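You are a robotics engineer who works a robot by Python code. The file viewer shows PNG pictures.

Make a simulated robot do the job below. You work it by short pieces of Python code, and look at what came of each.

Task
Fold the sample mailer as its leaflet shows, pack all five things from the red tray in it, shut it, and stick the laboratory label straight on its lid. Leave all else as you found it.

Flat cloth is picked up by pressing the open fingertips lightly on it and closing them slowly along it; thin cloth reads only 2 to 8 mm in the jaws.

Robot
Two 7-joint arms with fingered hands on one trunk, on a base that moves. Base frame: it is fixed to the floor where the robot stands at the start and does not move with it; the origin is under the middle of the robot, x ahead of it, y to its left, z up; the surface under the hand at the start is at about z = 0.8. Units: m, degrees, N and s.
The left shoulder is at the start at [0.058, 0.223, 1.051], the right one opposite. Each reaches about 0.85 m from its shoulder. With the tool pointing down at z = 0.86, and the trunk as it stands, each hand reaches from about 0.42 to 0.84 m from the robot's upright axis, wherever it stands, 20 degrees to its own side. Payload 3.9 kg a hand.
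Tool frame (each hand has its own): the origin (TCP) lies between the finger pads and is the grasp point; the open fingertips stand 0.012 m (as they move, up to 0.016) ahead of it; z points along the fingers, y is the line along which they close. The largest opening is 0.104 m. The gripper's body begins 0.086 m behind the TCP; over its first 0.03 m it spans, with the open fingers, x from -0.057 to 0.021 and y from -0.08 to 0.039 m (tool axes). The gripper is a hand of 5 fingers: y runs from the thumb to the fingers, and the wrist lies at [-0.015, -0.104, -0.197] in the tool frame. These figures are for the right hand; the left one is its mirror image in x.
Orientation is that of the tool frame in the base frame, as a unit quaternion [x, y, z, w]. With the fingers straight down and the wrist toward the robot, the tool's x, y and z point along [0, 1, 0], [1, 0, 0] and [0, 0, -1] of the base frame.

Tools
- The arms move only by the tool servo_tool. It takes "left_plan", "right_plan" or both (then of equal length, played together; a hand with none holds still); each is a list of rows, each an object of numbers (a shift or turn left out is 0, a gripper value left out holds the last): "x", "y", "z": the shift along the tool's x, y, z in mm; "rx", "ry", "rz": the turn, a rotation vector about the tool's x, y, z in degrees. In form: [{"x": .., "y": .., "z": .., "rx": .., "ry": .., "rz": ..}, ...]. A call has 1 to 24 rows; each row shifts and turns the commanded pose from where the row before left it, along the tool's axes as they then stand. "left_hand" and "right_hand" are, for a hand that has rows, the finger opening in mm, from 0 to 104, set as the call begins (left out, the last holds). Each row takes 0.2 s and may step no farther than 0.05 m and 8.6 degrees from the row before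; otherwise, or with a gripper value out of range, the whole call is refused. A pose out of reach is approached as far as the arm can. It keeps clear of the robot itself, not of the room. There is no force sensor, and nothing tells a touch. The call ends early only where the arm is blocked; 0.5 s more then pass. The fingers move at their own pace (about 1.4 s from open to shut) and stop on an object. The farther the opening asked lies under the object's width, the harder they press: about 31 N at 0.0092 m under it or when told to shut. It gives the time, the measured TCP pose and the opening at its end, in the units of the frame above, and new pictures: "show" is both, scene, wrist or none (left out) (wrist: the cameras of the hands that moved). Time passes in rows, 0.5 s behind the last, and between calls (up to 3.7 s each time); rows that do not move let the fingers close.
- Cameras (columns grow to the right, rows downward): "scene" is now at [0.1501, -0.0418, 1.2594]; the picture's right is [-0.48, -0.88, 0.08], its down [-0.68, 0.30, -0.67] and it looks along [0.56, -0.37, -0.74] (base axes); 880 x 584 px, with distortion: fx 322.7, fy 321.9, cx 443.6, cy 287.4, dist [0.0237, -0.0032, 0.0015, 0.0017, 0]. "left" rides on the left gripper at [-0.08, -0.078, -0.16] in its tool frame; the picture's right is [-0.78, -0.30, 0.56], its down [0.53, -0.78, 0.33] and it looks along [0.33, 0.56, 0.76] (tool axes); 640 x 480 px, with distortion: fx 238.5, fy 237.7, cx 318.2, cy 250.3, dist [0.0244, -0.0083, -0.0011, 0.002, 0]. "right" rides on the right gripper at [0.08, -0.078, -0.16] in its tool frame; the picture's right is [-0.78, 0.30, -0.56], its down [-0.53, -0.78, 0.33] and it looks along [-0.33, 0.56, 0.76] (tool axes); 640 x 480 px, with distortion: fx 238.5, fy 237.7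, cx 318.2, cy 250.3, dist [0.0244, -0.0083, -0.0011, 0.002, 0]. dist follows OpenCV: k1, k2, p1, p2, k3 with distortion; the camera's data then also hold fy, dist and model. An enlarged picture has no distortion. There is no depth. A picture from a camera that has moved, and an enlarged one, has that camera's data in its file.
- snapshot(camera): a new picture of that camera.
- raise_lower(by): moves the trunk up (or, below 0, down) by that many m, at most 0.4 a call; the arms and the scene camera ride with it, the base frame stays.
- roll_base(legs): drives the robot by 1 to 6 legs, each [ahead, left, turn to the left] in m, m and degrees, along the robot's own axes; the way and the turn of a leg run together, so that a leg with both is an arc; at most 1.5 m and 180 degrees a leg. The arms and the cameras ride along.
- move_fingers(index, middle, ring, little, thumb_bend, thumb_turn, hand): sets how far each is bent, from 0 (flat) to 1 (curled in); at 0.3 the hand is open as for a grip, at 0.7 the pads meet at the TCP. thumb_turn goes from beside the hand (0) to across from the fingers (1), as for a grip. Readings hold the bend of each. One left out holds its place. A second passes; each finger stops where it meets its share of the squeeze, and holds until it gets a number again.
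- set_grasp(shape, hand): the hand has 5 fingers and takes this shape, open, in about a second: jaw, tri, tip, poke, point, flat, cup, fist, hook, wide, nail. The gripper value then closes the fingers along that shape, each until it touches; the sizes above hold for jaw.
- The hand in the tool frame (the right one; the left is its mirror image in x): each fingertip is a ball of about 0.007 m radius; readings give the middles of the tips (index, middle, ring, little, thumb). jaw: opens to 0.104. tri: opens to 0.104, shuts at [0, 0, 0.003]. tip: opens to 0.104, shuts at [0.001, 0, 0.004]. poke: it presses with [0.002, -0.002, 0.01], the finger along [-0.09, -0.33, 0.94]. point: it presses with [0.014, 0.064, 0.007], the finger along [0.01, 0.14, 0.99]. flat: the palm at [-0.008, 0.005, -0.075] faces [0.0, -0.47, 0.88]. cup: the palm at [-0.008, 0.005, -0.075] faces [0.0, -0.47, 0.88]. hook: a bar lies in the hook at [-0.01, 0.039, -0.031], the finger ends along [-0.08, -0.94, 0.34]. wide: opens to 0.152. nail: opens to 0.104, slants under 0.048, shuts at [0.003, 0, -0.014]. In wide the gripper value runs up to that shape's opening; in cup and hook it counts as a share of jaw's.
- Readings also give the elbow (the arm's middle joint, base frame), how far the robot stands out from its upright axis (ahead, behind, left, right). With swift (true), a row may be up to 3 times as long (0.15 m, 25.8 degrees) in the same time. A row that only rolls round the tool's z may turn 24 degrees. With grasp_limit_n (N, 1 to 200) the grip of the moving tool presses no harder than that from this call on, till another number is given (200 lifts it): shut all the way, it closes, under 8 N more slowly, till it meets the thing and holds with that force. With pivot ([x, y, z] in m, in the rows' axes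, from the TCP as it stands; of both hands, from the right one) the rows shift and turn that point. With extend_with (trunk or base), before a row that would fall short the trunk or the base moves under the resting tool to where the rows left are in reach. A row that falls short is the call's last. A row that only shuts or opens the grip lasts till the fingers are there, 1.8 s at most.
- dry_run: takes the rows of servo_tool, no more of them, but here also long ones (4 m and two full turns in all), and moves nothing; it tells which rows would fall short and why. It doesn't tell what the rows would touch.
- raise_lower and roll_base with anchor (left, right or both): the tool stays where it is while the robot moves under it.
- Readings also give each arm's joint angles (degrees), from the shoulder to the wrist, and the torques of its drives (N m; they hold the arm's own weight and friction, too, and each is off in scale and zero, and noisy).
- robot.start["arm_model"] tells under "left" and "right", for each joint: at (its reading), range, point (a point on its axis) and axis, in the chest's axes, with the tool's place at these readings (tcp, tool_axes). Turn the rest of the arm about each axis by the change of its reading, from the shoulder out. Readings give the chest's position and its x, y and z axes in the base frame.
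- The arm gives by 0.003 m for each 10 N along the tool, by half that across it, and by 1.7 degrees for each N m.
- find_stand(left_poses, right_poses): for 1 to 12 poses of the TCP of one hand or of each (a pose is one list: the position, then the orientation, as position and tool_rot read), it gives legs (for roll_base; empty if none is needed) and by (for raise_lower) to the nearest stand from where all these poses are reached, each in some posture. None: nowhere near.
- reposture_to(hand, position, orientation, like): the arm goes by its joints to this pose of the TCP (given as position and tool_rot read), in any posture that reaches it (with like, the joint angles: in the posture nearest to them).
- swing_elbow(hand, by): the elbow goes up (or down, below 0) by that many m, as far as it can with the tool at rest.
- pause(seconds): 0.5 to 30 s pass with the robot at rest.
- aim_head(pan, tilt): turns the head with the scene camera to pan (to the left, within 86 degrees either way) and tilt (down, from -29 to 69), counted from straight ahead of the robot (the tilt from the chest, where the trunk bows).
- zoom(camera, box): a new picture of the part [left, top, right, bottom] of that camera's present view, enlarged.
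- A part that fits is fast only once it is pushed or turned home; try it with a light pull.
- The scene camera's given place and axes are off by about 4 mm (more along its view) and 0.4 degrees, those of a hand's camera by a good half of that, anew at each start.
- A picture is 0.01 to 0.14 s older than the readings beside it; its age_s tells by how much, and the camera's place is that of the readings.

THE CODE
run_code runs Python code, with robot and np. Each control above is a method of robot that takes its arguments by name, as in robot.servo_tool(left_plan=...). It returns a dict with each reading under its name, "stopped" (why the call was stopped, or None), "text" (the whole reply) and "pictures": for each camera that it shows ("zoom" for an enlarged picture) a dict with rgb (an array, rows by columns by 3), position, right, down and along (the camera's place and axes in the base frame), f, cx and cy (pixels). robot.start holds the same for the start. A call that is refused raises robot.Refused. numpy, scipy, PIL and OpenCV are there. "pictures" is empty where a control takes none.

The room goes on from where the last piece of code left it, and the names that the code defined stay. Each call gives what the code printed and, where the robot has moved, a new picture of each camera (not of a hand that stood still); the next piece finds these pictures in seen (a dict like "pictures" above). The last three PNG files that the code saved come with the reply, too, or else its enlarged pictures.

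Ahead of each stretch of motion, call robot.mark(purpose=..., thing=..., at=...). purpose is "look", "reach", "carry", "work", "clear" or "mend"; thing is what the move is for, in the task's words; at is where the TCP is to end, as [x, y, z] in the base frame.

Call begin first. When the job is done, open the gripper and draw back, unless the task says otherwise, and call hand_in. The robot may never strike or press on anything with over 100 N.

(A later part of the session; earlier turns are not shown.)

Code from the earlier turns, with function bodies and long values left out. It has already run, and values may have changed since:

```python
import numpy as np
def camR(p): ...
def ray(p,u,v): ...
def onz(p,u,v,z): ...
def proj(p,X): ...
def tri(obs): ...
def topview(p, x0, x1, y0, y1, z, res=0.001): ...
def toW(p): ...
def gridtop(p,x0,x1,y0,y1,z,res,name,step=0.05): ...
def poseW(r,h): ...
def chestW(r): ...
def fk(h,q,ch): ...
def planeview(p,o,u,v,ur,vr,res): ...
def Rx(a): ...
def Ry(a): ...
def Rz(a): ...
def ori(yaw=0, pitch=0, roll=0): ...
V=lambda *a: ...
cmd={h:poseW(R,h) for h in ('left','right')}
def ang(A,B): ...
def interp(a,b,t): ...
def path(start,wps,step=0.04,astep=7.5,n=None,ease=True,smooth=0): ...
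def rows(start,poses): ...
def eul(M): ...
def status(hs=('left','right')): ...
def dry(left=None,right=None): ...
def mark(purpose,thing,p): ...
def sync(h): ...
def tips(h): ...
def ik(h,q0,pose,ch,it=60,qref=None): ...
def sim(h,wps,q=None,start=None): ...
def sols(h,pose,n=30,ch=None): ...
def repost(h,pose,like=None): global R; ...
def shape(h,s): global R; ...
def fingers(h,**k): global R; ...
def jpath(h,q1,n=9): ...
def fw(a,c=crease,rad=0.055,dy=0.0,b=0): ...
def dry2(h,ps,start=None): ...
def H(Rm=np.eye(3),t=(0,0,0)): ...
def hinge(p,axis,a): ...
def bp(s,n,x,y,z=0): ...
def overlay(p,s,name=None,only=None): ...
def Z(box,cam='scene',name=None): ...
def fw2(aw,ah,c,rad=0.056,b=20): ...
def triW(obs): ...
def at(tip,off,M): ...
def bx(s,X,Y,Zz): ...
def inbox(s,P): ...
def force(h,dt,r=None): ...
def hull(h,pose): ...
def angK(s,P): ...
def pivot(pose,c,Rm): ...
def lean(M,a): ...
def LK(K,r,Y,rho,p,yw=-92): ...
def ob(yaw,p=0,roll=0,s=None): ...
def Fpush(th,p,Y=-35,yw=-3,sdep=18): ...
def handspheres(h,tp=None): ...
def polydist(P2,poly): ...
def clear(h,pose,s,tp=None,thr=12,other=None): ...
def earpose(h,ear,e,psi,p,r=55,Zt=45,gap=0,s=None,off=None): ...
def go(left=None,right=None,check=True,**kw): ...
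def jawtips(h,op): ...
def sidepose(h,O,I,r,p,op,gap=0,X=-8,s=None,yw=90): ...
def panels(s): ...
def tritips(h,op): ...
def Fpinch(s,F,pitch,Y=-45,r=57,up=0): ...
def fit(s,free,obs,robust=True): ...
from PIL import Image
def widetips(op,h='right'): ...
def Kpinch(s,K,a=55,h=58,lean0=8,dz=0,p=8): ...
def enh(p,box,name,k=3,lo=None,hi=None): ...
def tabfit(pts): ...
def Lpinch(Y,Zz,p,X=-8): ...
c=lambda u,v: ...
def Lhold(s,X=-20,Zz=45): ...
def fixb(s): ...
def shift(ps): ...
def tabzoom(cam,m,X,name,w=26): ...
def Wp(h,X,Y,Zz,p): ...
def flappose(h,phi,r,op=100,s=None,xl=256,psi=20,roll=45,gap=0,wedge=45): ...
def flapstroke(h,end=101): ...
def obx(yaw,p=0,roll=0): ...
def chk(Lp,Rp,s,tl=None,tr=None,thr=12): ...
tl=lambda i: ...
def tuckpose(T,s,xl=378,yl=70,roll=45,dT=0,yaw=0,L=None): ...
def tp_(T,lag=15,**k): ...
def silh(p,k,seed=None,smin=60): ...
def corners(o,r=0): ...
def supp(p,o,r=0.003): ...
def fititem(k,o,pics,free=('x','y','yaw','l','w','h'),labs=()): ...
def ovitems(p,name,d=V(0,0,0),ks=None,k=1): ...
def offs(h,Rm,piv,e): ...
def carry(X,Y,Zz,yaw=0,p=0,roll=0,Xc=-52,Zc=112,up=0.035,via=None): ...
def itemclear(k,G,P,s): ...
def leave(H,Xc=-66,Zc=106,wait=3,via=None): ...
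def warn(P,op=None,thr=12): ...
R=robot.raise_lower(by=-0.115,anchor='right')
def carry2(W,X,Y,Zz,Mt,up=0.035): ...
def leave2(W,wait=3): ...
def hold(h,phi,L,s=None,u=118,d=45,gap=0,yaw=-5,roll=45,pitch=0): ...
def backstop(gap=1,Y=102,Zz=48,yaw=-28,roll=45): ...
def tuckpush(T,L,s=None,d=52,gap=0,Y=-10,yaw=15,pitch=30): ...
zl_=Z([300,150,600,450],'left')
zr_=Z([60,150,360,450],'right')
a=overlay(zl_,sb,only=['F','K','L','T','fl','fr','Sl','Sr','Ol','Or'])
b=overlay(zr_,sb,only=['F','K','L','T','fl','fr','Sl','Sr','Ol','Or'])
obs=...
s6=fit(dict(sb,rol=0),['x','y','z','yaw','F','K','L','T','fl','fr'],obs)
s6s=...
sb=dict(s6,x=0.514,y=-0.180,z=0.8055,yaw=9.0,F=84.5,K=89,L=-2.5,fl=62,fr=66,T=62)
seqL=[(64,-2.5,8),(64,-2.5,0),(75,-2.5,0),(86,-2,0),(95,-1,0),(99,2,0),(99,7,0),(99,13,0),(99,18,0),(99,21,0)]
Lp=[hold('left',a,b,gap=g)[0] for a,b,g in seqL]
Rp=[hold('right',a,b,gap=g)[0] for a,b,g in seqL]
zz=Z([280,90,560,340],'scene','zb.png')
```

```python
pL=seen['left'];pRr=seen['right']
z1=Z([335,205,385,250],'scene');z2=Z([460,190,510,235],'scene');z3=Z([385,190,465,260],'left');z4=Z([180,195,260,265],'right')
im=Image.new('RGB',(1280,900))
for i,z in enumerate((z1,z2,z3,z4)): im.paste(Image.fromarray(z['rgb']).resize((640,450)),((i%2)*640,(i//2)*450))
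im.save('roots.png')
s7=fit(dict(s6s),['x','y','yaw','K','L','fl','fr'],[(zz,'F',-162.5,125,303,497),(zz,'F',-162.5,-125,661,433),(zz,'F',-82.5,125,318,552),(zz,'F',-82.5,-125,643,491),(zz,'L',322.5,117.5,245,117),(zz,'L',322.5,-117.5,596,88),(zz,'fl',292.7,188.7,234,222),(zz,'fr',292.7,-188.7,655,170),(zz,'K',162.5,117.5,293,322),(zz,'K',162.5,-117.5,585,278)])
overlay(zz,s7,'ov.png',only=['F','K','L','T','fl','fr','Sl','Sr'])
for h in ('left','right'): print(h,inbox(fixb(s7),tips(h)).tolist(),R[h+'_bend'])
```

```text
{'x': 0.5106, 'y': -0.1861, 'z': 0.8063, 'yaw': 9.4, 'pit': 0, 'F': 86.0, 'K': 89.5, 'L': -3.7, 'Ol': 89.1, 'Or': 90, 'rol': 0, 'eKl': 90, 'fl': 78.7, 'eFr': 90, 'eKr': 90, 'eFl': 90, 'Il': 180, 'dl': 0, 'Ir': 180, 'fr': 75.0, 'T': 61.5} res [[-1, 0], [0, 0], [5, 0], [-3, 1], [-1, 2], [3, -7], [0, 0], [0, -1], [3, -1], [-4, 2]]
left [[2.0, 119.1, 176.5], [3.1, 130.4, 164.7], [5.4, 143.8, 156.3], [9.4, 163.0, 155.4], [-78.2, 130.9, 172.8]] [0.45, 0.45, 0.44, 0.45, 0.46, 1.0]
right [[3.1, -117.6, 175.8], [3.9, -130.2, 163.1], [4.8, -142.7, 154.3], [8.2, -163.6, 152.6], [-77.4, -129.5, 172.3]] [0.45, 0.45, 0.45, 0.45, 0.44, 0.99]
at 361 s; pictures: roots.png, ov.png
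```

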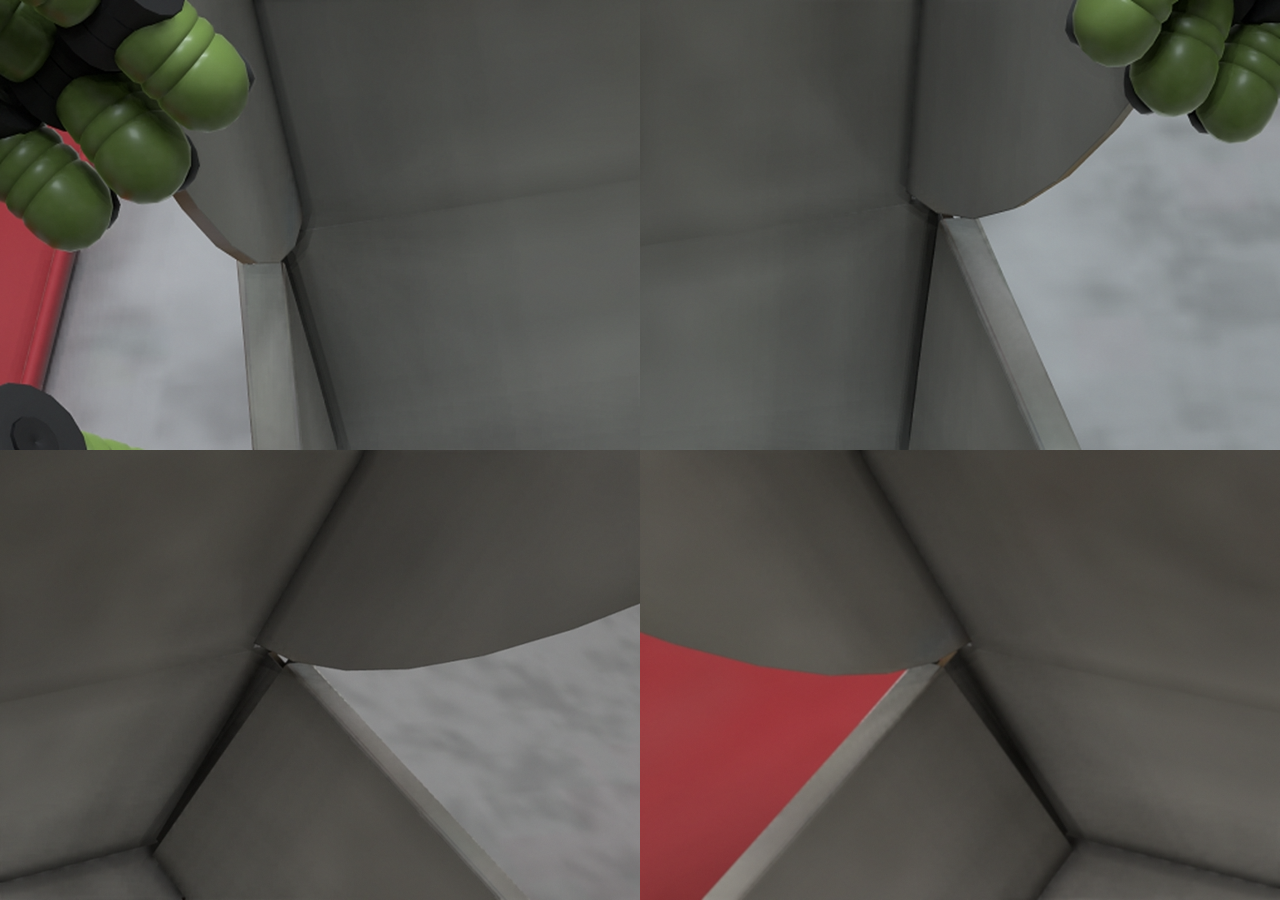

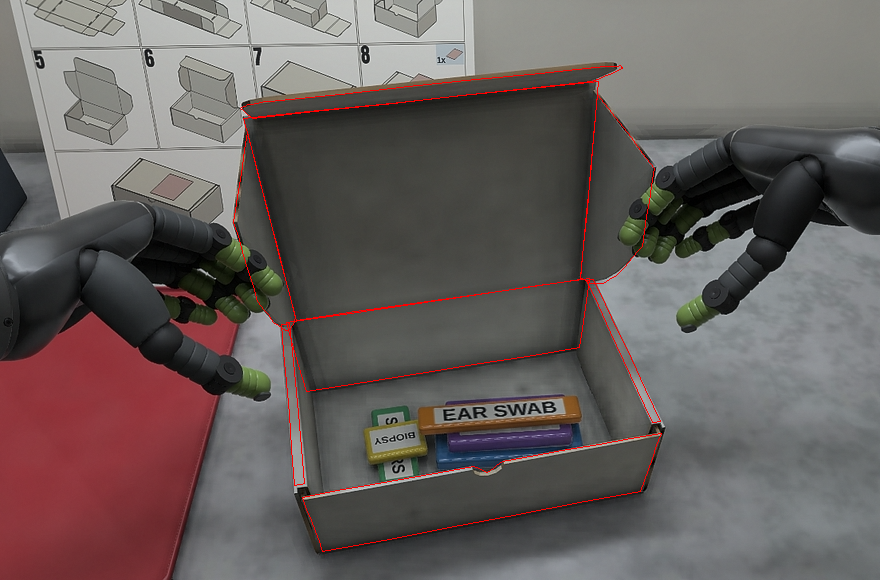

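```python
sb=dict(sb,x=0.5118,y=-0.1812,yaw=9.2,K=89.3,L=-2)
OC=50
def corner(h,phi,L,s=None,u=120,out=0,back=0,yaw=30,roll=45,follow=1.0):
    s=s or sb;n='l' if h=='left' else 'r';m=1 if h=='left' else -1
    t=dict(s,L=L);t['f'+n]=phi;P=panels(t);AL=P['L'][0];A=P['f'+n][0]
    th=t['K']-90+L
    M=Rz(s['yaw'])@Ry(-th*follow)@ori(-m*yaw,0,-m*roll);tp=jawtips(h,OC)
    best=None
    for d in np.arange(25,62,0.25):
        c=(A@V(163+u,m*(117.5+d),-8.2,1))[:3]/1000;ps=at(c,tp[4],M)
        e=abs((np.linalg.inv(AL)@np.append((ps[0]+M@tp[0])*1000,1))[2]+8.2+back)
        if best is None or e<best[0]: best=(e,d,ps)
    ps=best[2];return (ps[0]+Rz(s['yaw'])@V(0,m*out/1000,0),M),t,best[1]
for h in ('left','right'):
    seq=[corner(h,63,-2,out=40,back=8),corner(h,63,-2,back=6),corner(h,80,-2,back=3),corner(h,97,-2),corner(h,97,20),corner(h,97,40),corner(h,97,56)]
    for ps,t,d in seq: print(inbox(sb,ps[0])[0],d,clear(h,ps,t,jawtips(h,OC),thr=10))
    sim(h,[p for p,t,d in seq])
```

```text
[ 81.4 170.7 202. ] 45.5 
[ 79.4 131.8 202.1] 47.75 L:idx 6, fl:th -0
[ 76.6 118.5 202.2] 43.75 L:idx 3, fl:th 0
[ 73.6 105.6 202.4] 44.0 L:idx 0, fl:th -0
[ 28.5 105.6 189.7] 44.0 L:idx 0, fl:th -0
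[ -5.7 105.6 164.3] 44.0 L:idx 0, fl:th -0
[-25.5 105.6 136.5] 44.0 L:idx 0, fl:th -0
[0.565 0.    1.008] [-18.4  -3.4 -46.3] q [ 78  46 -50  78 106 -70  20] err 0 0 elb [0.26 0.27 1.03] wr [0.53 0.18 1.14]
[ 0.569 -0.038  1.008] [-18.4  -3.4 -46.3] q [ 79  42 -51  79 103 -68  25] err 0 0 elb [0.27 0.26 1.03] wr [0.53 0.14 1.14]
[ 0.568 -0.052  1.008] [-18.4  -3.4 -46.3] q [ 79  41 -52  80 102 -67  26] err 0 0 elb [0.28 0.25 1.03] wr [0.53 0.13 1.14]
[ 0.568 -0.065  1.008] [-18.4  -3.4 -46.3] q [ 79  40 -53  81 101 -66  28] err 0 0 elb [0.28 0.25 1.03] wr [0.53 0.11 1.14]
[ 0.523 -0.072  0.996] [-33.6  20.1 -33.4] q [ 71  51 -52 106  86 -48  30] err 0 0 elb [0.23 0.29 1.01] wr [0.44 0.1  1.11]
[ 0.489 -0.078  0.97 ] [-40.5  35.4 -18.9] q [ 59  58 -52 122  61 -32  36] err 0 0 elb [0.18 0.32 0.99] wr [0.37 0.09 1.06]
[ 0.47  -0.081  0.942] [-42.8  45.8  -6.4] q [ 42  58 -45 128  32 -22  41] err 0 0 elb [0.15 0.32 0.95] wr [0.33 0.08 1.  ]
[  81.4 -170.7  202. ] 45.5 
[  79.4 -131.8  202.1] 47.75 L:idx 6, fr:th -0
[  76.6 -118.5  202.2] 43.75 L:idx 3, fr:th -0
[  73.6 -105.6  202.4] 44.0 L:idx 0, fr:th 0
[  28.5 -105.6  189.7] 44.0 L:idx 0, fr:th 0
[  -5.7 -105.6  164.3] 44.0 L:idx 0, fr:th -0
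[ -25.5 -105.6  136.5] 44.0 L:idx 0, fr:th -0
[ 0.619 -0.337  1.008] [36.8 -3.4 46.3] q [ 91  23 -48  31 106 -92 -12] err 0 0 elb [ 0.34 -0.51  1.07] wr [ 0.64 -0.52  1.14]
[ 0.611 -0.299  1.008] [36.8 -3.4 46.3] q [ 88  23 -48  41 106 -88  -5] err 0 0 elb [ 0.34 -0.51  1.06] wr [ 0.63 -0.48  1.14]
[ 0.606 -0.286  1.008] [36.8 -3.4 46.3] q [ 87  23 -48  45 106 -86  -2] err 0 0 elb [ 0.34 -0.51  1.05] wr [ 0.63 -0.47  1.14]
[ 0.601 -0.274  1.008] [36.8 -3.4 46.3] q [ 86  24 -48  48 106 -85   0] err 0 0 elb [ 0.34 -0.52  1.05] wr [ 0.62 -0.46  1.14]
[ 0.557 -0.281  0.996] [52.  20.1 33.4] q [ 70  38 -42  82 103 -67  -3] err 0 0 elb [ 0.28 -0.59  0.99] wr [ 0.53 -0.47  1.11]
[ 0.523 -0.286  0.97 ] [58.9 35.4 18.9] q [ 54  46 -34 100 102 -50 -16] err 0 0 elb [ 0.22 -0.63  0.94] wr [ 0.46 -0.48  1.06]
[ 0.503 -0.289  0.942] [61.2 45.8  6.4] q [ 38  47 -26 108 105 -40 -38] err 0 0 elb [ 0.17 -0.63  0.9 ] wr [ 0.42 -0.49  1.  ]
at 361 s; pictures: none, as the robot has not moved
```

```python
import functools
corner=functools.partial(corner,yaw=26,follow=0.9)
PP={}
for h,m in (('left',1),('right',-1)):
    pre=corner(h,63,-2,out=32,back=10)[0]
    W=[(bx(sb,-55,m*150,183),obx(-m*7,0,-m*45)),(bx(sb,-30,m*188,192),obx(-m*14,0,-m*45)),(bx(sb,35,m*190,200),obx(-m*23,-1,-m*45)),pre]
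    PP[h]=path(cmd[h],W,n=9,smooth=1)
    for L_ in (-2,7):
        print(h,[(i,c) for i,c in enumerate([clear(h,ps,dict(sb,L=L_),jawtips(h,OC),thr=10) for ps in PP[h]]) if c])
    print(max(np.linalg.norm(a[0]-b[0]) for a,b in zip(PP[h][:-1],PP[h][1:])))
```

```text
left []
left [(0, 'fl:idx -1'), (1, 'fl:idx 8')]
0.023898196979372413
right []
right [(0, 'fr:idx -1'), (1, 'fr:idx 8')]
0.023999878366618457
at 361 s; pictures: none, as the robot has not moved
```

```python
mark('mend','lid side flaps of the mailer',PP['left'][-1][0])
go(left=PP['left'],right=PP['right'],lh=OC,rh=OC,show='both')
zz=Z([280,90,560,340],'scene','zb.png')
```

```text
left p [ 0.5631 -0.0043  1.0106] ypr [-14.8  -2.7 -45.9] err mm [-3.4  1.   2.5] deg 0.3 open 0.0497 jaw q [77.2, 47.8, -49.2, 83.6, 102.8, -67.1, 27.2] elb [0.25 0.28 1.02]
right p [ 0.6198 -0.3324  1.0068] ypr [32.6 -3.7 46. ] err mm [ 0.5 -1.5 -1.3] deg 0.4 open 0.0497 wide q [87.5, 26.1, -46.3, 41.1, 104.8, -88.0, -4.3] elb [ 0.33 -0.53  1.06]
at 364 s; pictures: scene, right, left, zb.png
```

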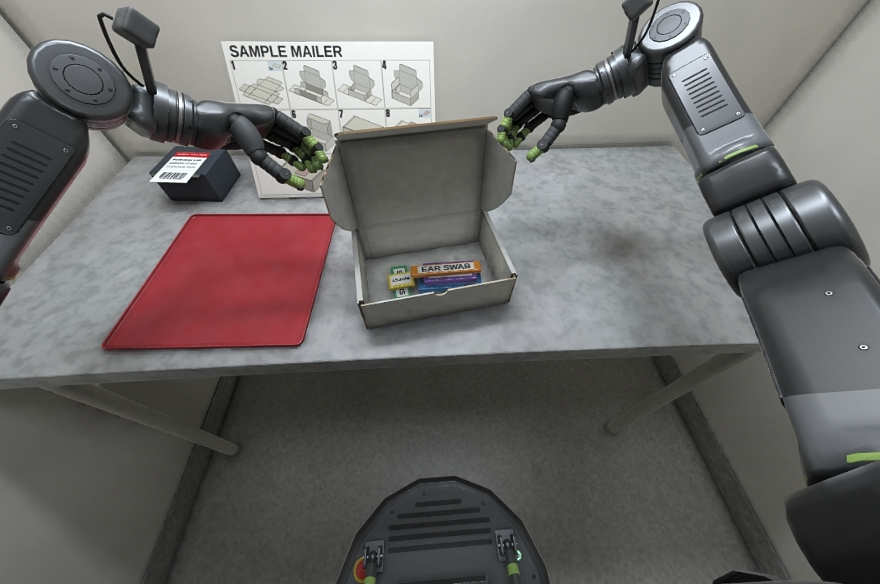

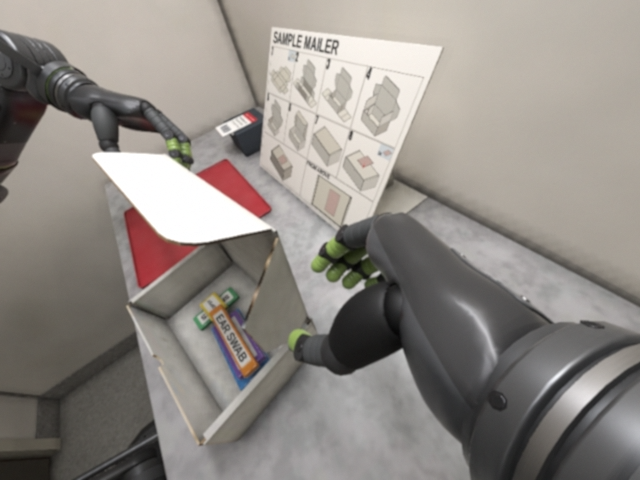

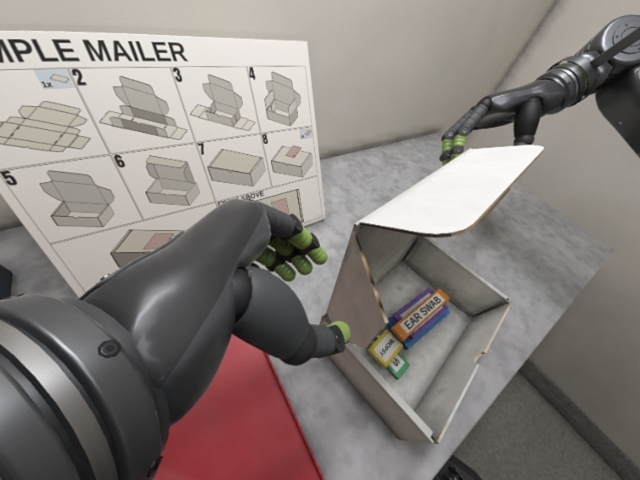

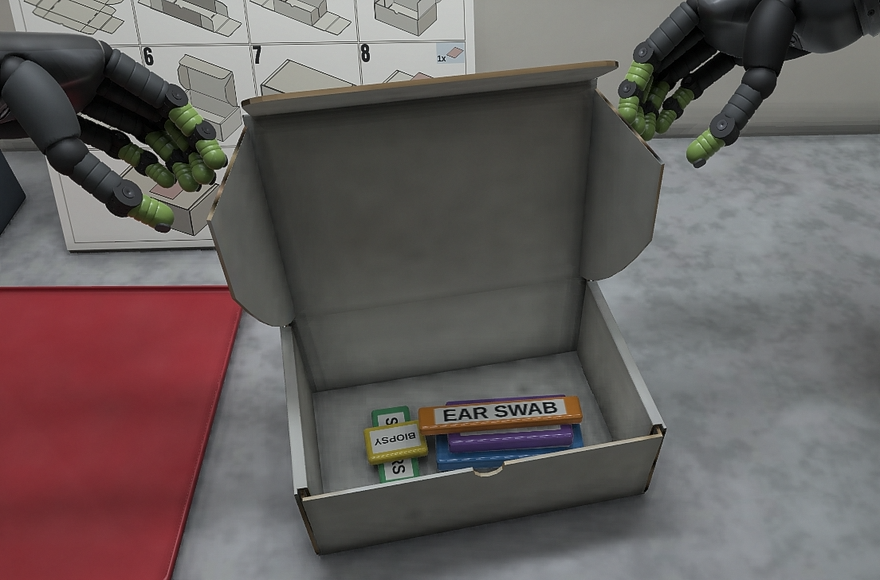

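```python
offs('left',np.eye(3),V(0,0,0),V(-0.003,0.0008,0.002));offs('right',np.eye(3),V(0,0,0),V(0,-0.001,-0.0005))
seq=[dict(phi=66,L=-3.5,out=14,back=9),dict(phi=66,L=-3.5,back=7),dict(phi=78,L=-3.5,back=4),dict(phi=90,L=-3.5,back=2),dict(phi=98,L=-3),dict(phi=98,L=1),dict(phi=98,L=6),dict(phi=98,L=11),dict(phi=98,L=14)]
Lp=[corner('left',**k)[0] for k in seq];Rp=[corner('right',**k)[0] for k in seq]
mark('work','lid of the mailer',corner('left',98,56)[0][0])
go(left=Lp,right=Rp,show='both')
zz=Z([280,90,560,340],'scene','zb.png')
```

```text
left p [ 0.5332 -0.0707  1.0008] ypr [-26.4  13.9 -38.9] err mm [-0.  -0.8  0.9] deg 0.2 open 0.0496 jaw q [73.5, 50.0, -52.6, 103.2, 87.4, -51.4, 37.1] elb [0.24 0.29 1.01]
right p [ 0.5685 -0.2786  1.0024] ypr [44.2 13.3 38.6] err mm [1.3 1.5 2.5] deg 0.5 open 0.0503 wide q [74.2, 36.5, -43.8, 78.7, 102.3, -69.1, 5.4] elb [ 0.29 -0.58  1.  ]
at 366 s; pictures: scene, right, left, zb.png
```

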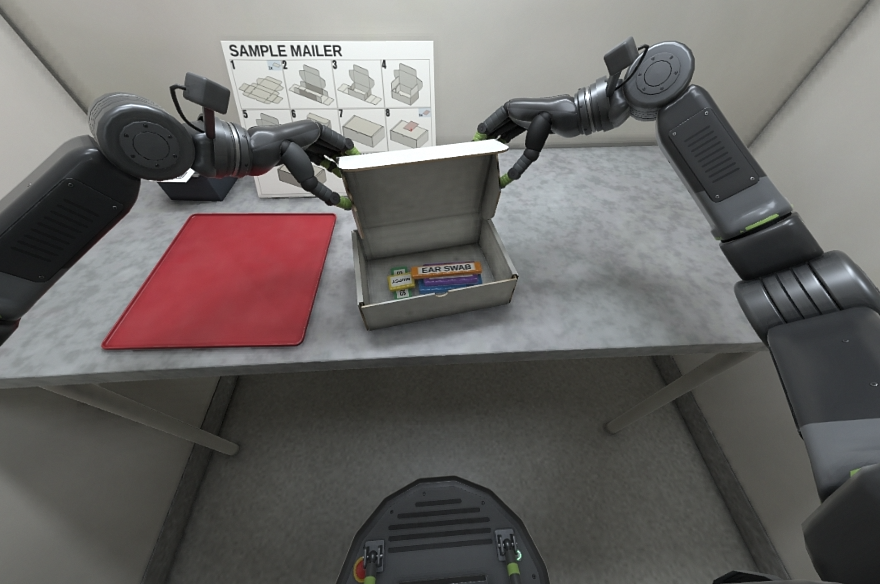

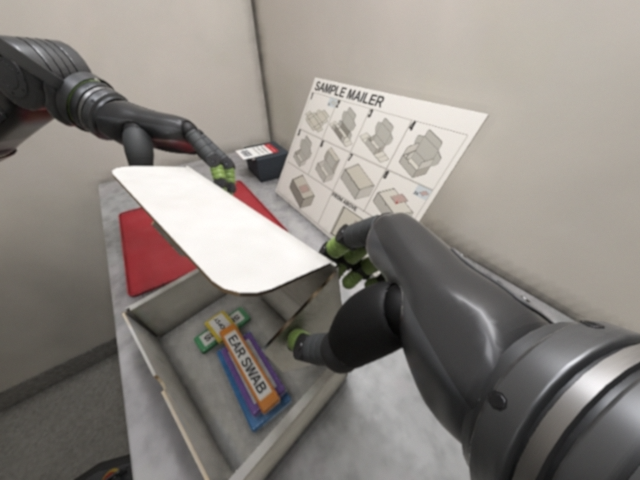

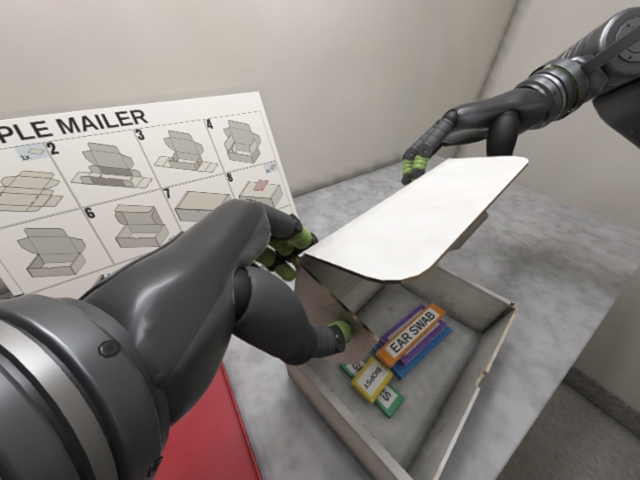

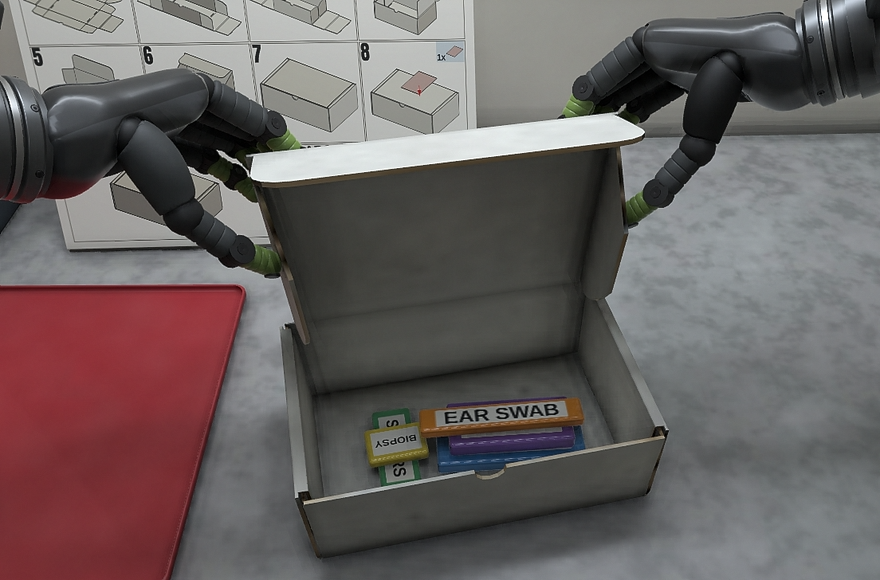

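```python
s8=fit(dict(s7,L=14,fl=98,fr=98),['x','y','yaw','K','L','T','fl','fr'],[(zz,'F',-162.5,125,304,501),(zz,'F',-162.5,-125,664,435),(zz,'F',-82.5,125,320,557),(zz,'F',-82.5,-125,645,495),(zz,'L',322.5,117.5,250,156),(zz,'L',322.5,-117.5,615,114),(zz,'K',162.5,117.5,294,324),(zz,'K',162.5,-117.5,585,281),(zz,'T',399,95,280,186),(zz,'T',399,-95,635,141),(zz,'fr',292.7,-188.7,628,235),(zz,'fr',234.7,-188.7,612,290),(zz,'fl',234.7,188.7,303,325),(zz,'fl',292.7,188.7,287,268)])
overlay(zz,s8,'ov.png',only=['F','K','L','T','fl','fr','Sl','Sr'])
```

```text
{'x': 0.5071, 'y': -0.1866, 'z': 0.8063, 'yaw': 9.5, 'pit': 0, 'F': 86.0, 'K': 90.1, 'L': 9.6, 'Ol': 89.1, 'Or': 90, 'rol': 0, 'eKl': 90, 'fl': 99.4, 'eFr': 90, 'eKr': 90, 'eFl': 90, 'Il': 180, 'dl': 0, 'Ir': 180, 'fr': 98.1, 'T': 62.1} res [[-2, 1], [1, 1], [3, -1], [-2, -1], [-5, 0], [5, -1], [2, 0], [-3, 0], [2, -2], [-5, 1], [0, -5], [0, 1], [1, 11], [0, 9]]
at 366 s; pictures: ov.png
```

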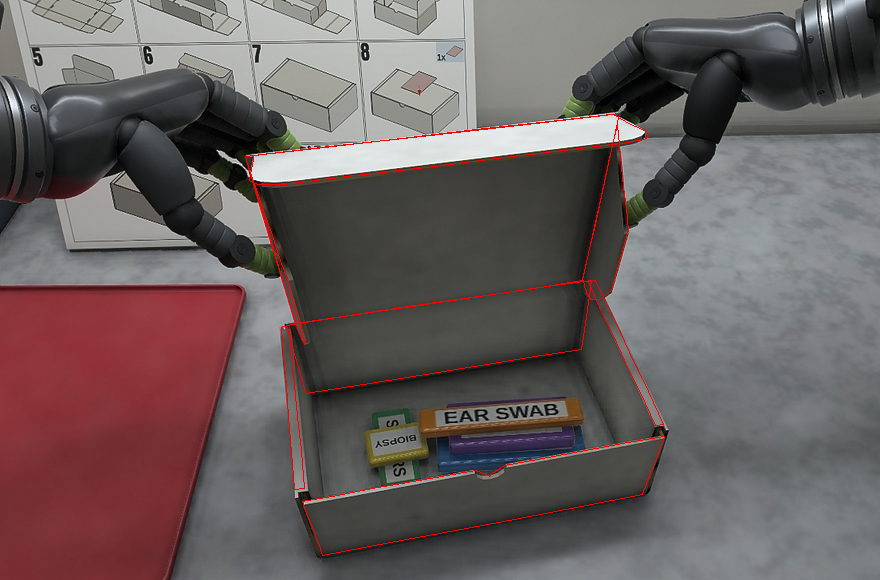

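```python
sb.update(x=0.5085,y=-0.1815,yaw=9.3,K=90)
seq=[dict(phi=98,L=L_,u=u_) for L_,u_ in ((15,119),(20,118),(26,117),(32,116.5),(36,116))]
Lp=[corner('left',**k)[0] for k in seq];Rp=[corner('right',**k)[0] for k in seq]
go(left=Lp,right=Rp,show='both')
zz=Z([280,90,560,340],'scene','zb.png')
```

```text
left p [ 0.4932 -0.0772  0.9712] ypr [-35.9  32.5 -25.6] err mm [ 1.4 -0.8  1.5] deg 0.3 open 0.0505 jaw q [60.6, 58.0, -51.9, 121.4, 60.5, -34.4, 44.3] elb [0.19 0.32 0.99]
right p [ 0.5262 -0.2856  0.9708] ypr [54.4 31.9 25.5] err mm [-0.   0.9  1.1] deg 0.4 open 0.0509 wide q [57.0, 46.5, -37.4, 99.9, 100.2, -50.3, -6.3] elb [ 0.23 -0.63  0.95]
at 367 s; pictures: scene, right, left, zb.png
```

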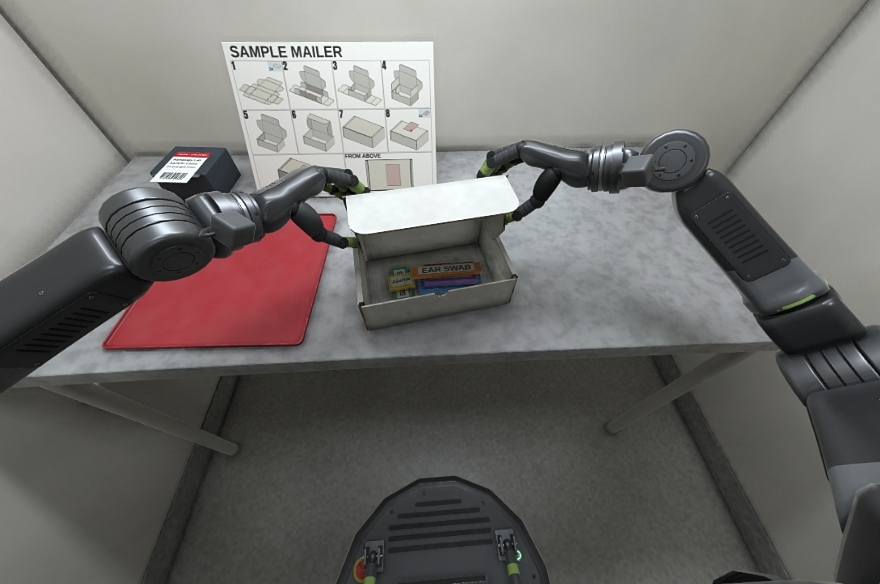

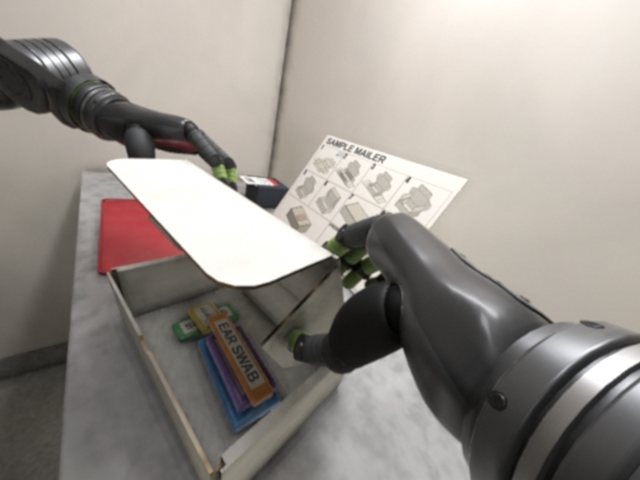

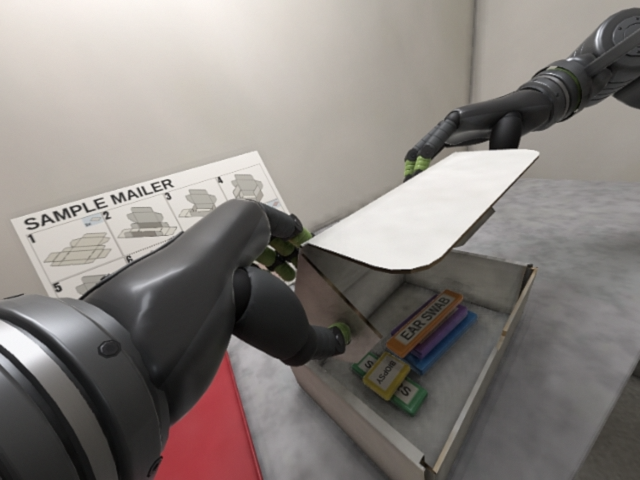

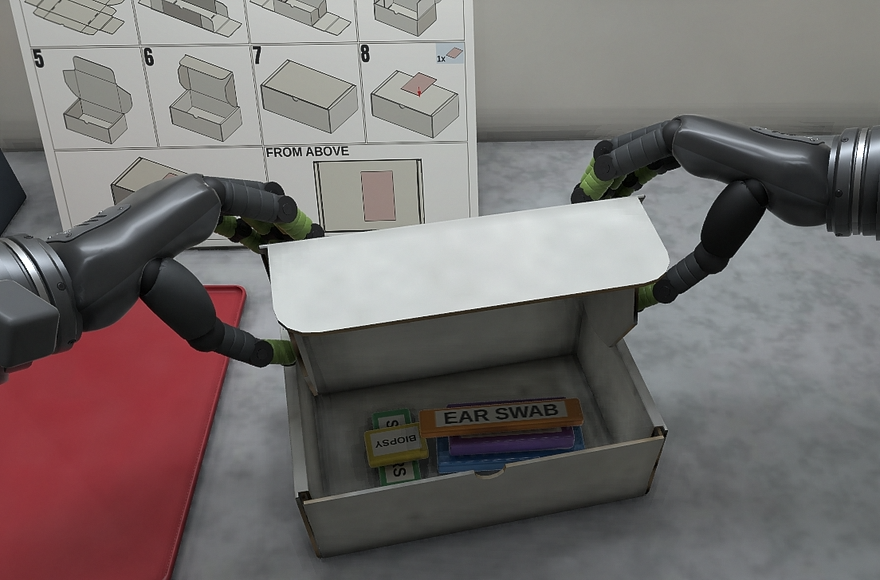

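```python
seq=[dict(phi=p_,L=L_,u=u_) for p_,L_,u_ in ((98,40,116),(98,46,116),(97,52,116),(96,56,116),(95,58,116))]
Lp=[corner('left',**k)[0] for k in seq];Rp=[corner('right',**k)[0] for k in seq]
go(left=Lp,right=Rp,show='both')
zz=Z([280,90,560,340],'scene','zb.png')
```

```text
left p [ 0.4663 -0.0784  0.934 ] ypr [-40.3  46.6 -10.8] err mm [-1.  -0.5  1.9] deg 0.3 open 0.0483 jaw q [37.5, 58.0, -42.8, 128.8, 25.3, -22.2, 49.1] elb [0.13 0.32 0.94]
right p [ 0.5029 -0.2938  0.9355] ypr [58.8 46.3 11.1] err mm [ 0.4 -0.9  3.4] deg 0.2 open 0.0499 wide q [36.7, 47.8, -27.0, 108.1, 105.2, -36.4, -33.5] elb [ 0.16 -0.64  0.9 ]
at 369 s; pictures: scene, right, left, zb.png
```

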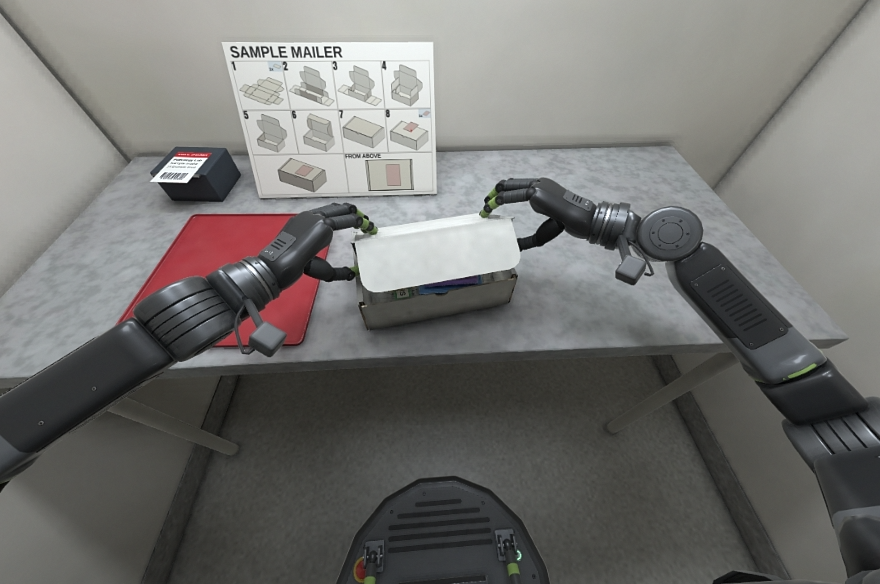

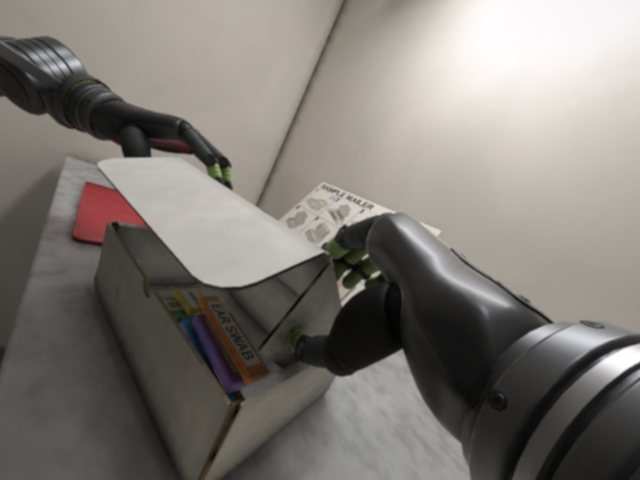

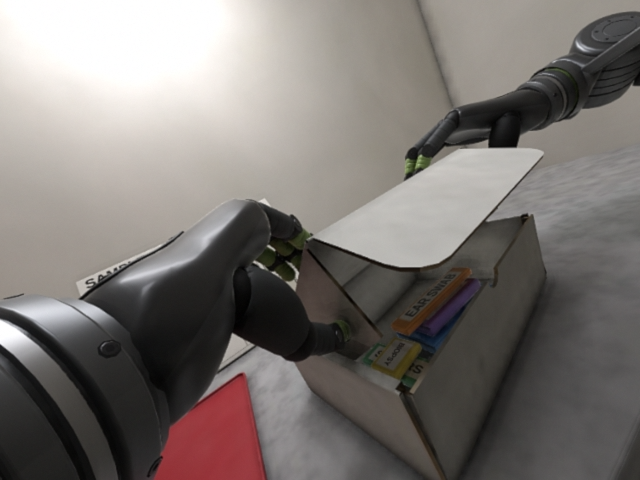

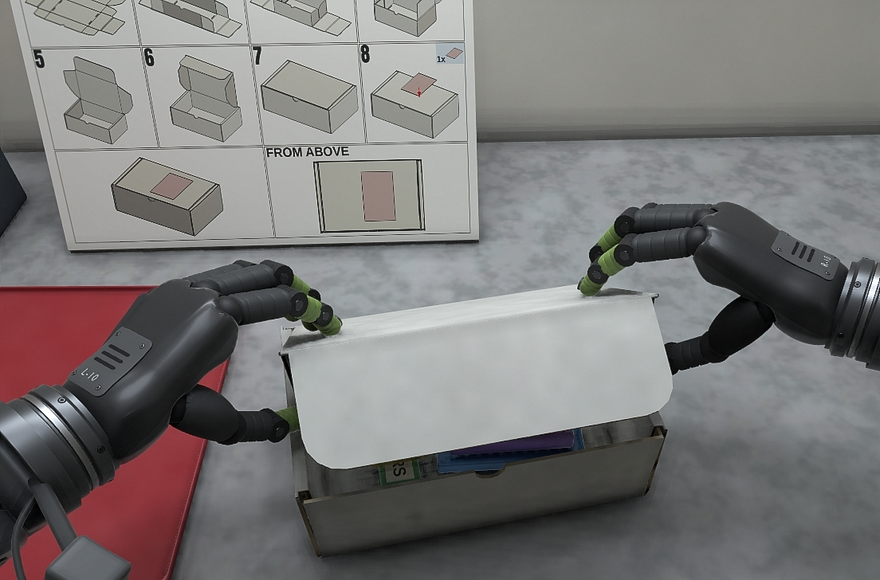

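```python
pL=seen['left'];pRr=seen['right']
s9=fit(dict(s8,L=57,fl=95,fr=95),['x','y','yaw','F','L','T'],[(zz,'F',-162.5,125,304,501),(zz,'F',-162.5,-125,664,435),(zz,'F',-82.5,125,320,557),(zz,'F',-82.5,-125,645,495),(zz,'L',322.5,117.5,280,352),(zz,'L',322.5,-117.5,658,295),(zz,'T',399,95,338,469),(zz,'T',399,-95,652,413),(zz,'T',382,112.5,301,436),(zz,'T',382,-112.5,672,378)])
overlay(zz,s9,'ov.png',only=['F','K','L','T','Sl','Sr'])
sb=dict(fixb(s9),z=0.8055);sb['x']+=0.001
a=overlay(pL,sb,only=['F','L','T','fl','Sl']);b=overlay(pRr,sb,only=['F','L','T','fr','Sr'])
Image.fromarray(np.hstack([np.array(a),np.array(b)])).save('ovh.png')
for h in ('left','right'):
    A=panels(sb)['L'][0];print(h,[np.round(np.linalg.inv(A)@np.append(t*1000,1),1)[:3].tolist() for t in tips(h)[[0,4]]])
```

```text
{'x': 0.5061, 'y': -0.1868, 'z': 0.8063, 'yaw': 9.6, 'pit': 0, 'F': 86.7, 'K': 90.1, 'L': 53.5, 'Ol': 89.1, 'Or': 90, 'rol': 0, 'eKl': 90, 'fl': 95, 'eFr': 90, 'eKr': 90, 'eFl': 90, 'Il': 180, 'dl': 0, 'Ir': 180, 'fr': 95, 'T': 60.1} res [[-1, 0], [-1, 1], [3, -1], [-3, 0], [-1, -1], [-1, -2], [0, 0], [2, 0], [1, 10], [2, 4]]
left [[276.2, 88.9, -2.3], [274.2, 121.0, 54.1]]
right [[278.0, -89.4, -2.0], [275.3, -122.3, 53.2]]
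at 369 s; pictures: ov.png, ovh.png
```

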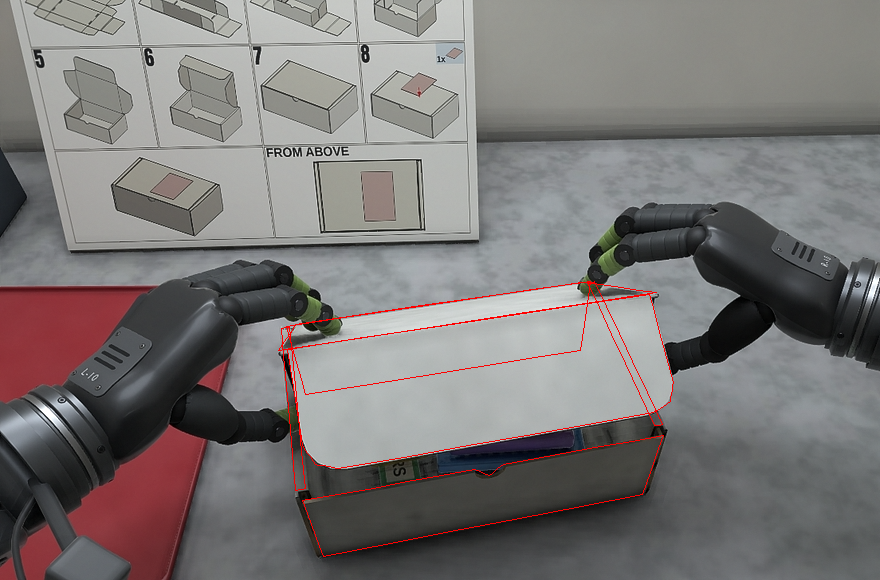

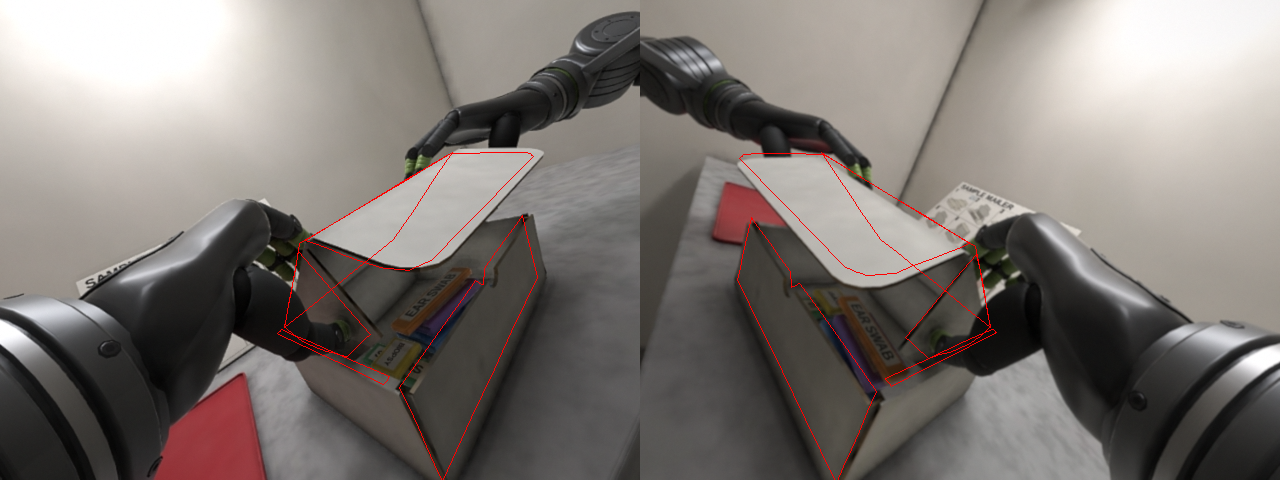

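```python
obs=[(pL,'L',322.5,112.5,312,237),(pL,'T',399,95,425,268),(pL,'T',399,-95,543,158),(pL,'L',322.5,-112.5,459,149),(pL,'F',-162.5,125,402,391),(pL,'F',-162.5,-125,530,215),(pL,'F',-82.5,-125,547,273),
(pRr,'L',322.5,-112.5,330,252),(pRr,'T',399,-95,213,284),(pRr,'T',399,95,98,163),(pRr,'L',322.5,112.5,183,156),(pRr,'F',-162.5,-125,243,396),(pRr,'F',-162.5,125,107,221),(pRr,'F',-82.5,125,95,279)]
s10=fit(dict(sb),['x','y','z','F','L','T'],obs)
sb.update(x=0.5065,L=56,T=59,F=85.5,fl=89,fr=89)
OT=64
def tuckpush(T,L,s=None,d=52,gap=0,Y=-8,yaw=20,pitch=33):
    s=s or sb;t=dict(s,L=L,T=T,fl=89,fr=89);A=panels(t)['T'][0]
    c=(A@V(322.5+d,Y,-(8.2+gap),1))[:3]/1000
    return at(c,jawtips('right',OT)[4],Rz(s['yaw'])@ori(yaw,pitch,0)),t
th=jawtips('right',OT)[4];c=cmd['right'];pre=tuckpush(59,56,gap=10)[0]
def Mi(f): return interp(c,pre,f)[1]
W=[at(bx(sb,-46,-148,112),th,Mi(0.05)),at(bx(sb,-75,-150,165),th,Mi(0.35)),at(bx(sb,-98,-95,190),th,Mi(0.7)),at(bx(sb,-100,-25,182),th,Mi(1)),pre]
Rp=path(c,W,step=0.028,smooth=1);print(len(Rp),inbox(sb,pre[0]+pre[1]@th))
print([(i,x) for i,x in enumerate([clear('right',ps,sb,jawtips('right',OT),thr=10,other=poseW(R,'left')) for ps in Rp]) if x])
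q=sim('right',Rp[1::2])
```

```text
{'x': 0.5041, 'y': -0.187, 'z': 0.8057, 'yaw': 9.6, 'pit': 0, 'F': 89.9, 'K': 90.1, 'L': 53.9, 'Ol': 89.1, 'Or': 90, 'rol': 0, 'eKl': 90, 'fl': 95, 'eFr': 90, 'eKr': 90, 'eFl': 90, 'Il': 180, 'dl': 0, 'Ir': 180, 'fr': 95, 'T': 64.3} res [[2, 1], [18, -1], [-4, 3], [-3, 2], [1, -11], [-7, -1], [-4, 2], [1, -5], [-12, -1], [-1, 3], [-2, -2], [-1, 1], [6, -2], [-1, 2]]
10 [[-104.8   -8.   163.4]]
[]
[ 0.497 -0.316  0.96 ] [54.9 44.3  9.9] q [ 38  54 -26 113 102 -35 -25] err 0 0 elb [ 0.15 -0.66  0.93] wr [ 0.4  -0.5   1.03]
[ 0.475 -0.312  1.   ] [46.7 40.2  7.3] q [ 45  61 -31 125  75 -34   9] err 0 0 elb [ 0.15 -0.68  0.97] wr [ 0.35 -0.48  1.08]
[ 0.452 -0.272  1.018] [38.1 36.4  4. ] q [ 53  51 -33 136  49 -56  36] err 0 0 elb [ 0.2  -0.65  0.96] wr [ 0.31 -0.41  1.11]
[ 0.441 -0.222  1.012] [31.6 33.8  1. ] q [ 60  37 -43 139  31 -77  46] err 0 0 elb [ 0.26 -0.59  0.94] wr [ 0.28 -0.34  1.12]
[ 0.432 -0.191  0.993] [29.6 33.   0. ] q [ 60  30 -50 139  22 -84  49] err 0 0 elb [ 0.28 -0.55  0.93] wr [ 0.27 -0.3   1.1 ]
at 369 s; pictures: none, as the robot has not moved
```

```python
sb['x']=0.506
Le=(cmd['left'][0]+Rz(sb['yaw'])@V(0,0.005,0),cmd['left'][1])
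mark('reach','tuck flap of the mailer',Rp[-1][0])
go(left=path(cmd['left'],[Le],n=1),right=Rp,rh=OT,show='both')
zz=Z([280,130,560,350],'scene','zb.png')
```

```text
left p [ 0.4673 -0.0739  0.9327] ypr [-40.4  46.5 -11. ] err mm [ 0.9 -1.   0.6] deg 0.2 open 0.0493 jaw q [37.5, 59.1, -42.5, 129.0, 26.0, -21.6, 49.2] elb [0.13 0.32 0.94]
right p [ 0.4327 -0.1888  0.9953] ypr [29.6 32.6 -0.3] err mm [0.6 2.7 2.3] deg 0.5 open 0.0639 wide q [61.9, 29.7, -50.4, 139.5, 22.8, -85.0, 49.3] elb [ 0.28 -0.55  0.93]
at 372 s; pictures: scene, right, left, zb.png
```

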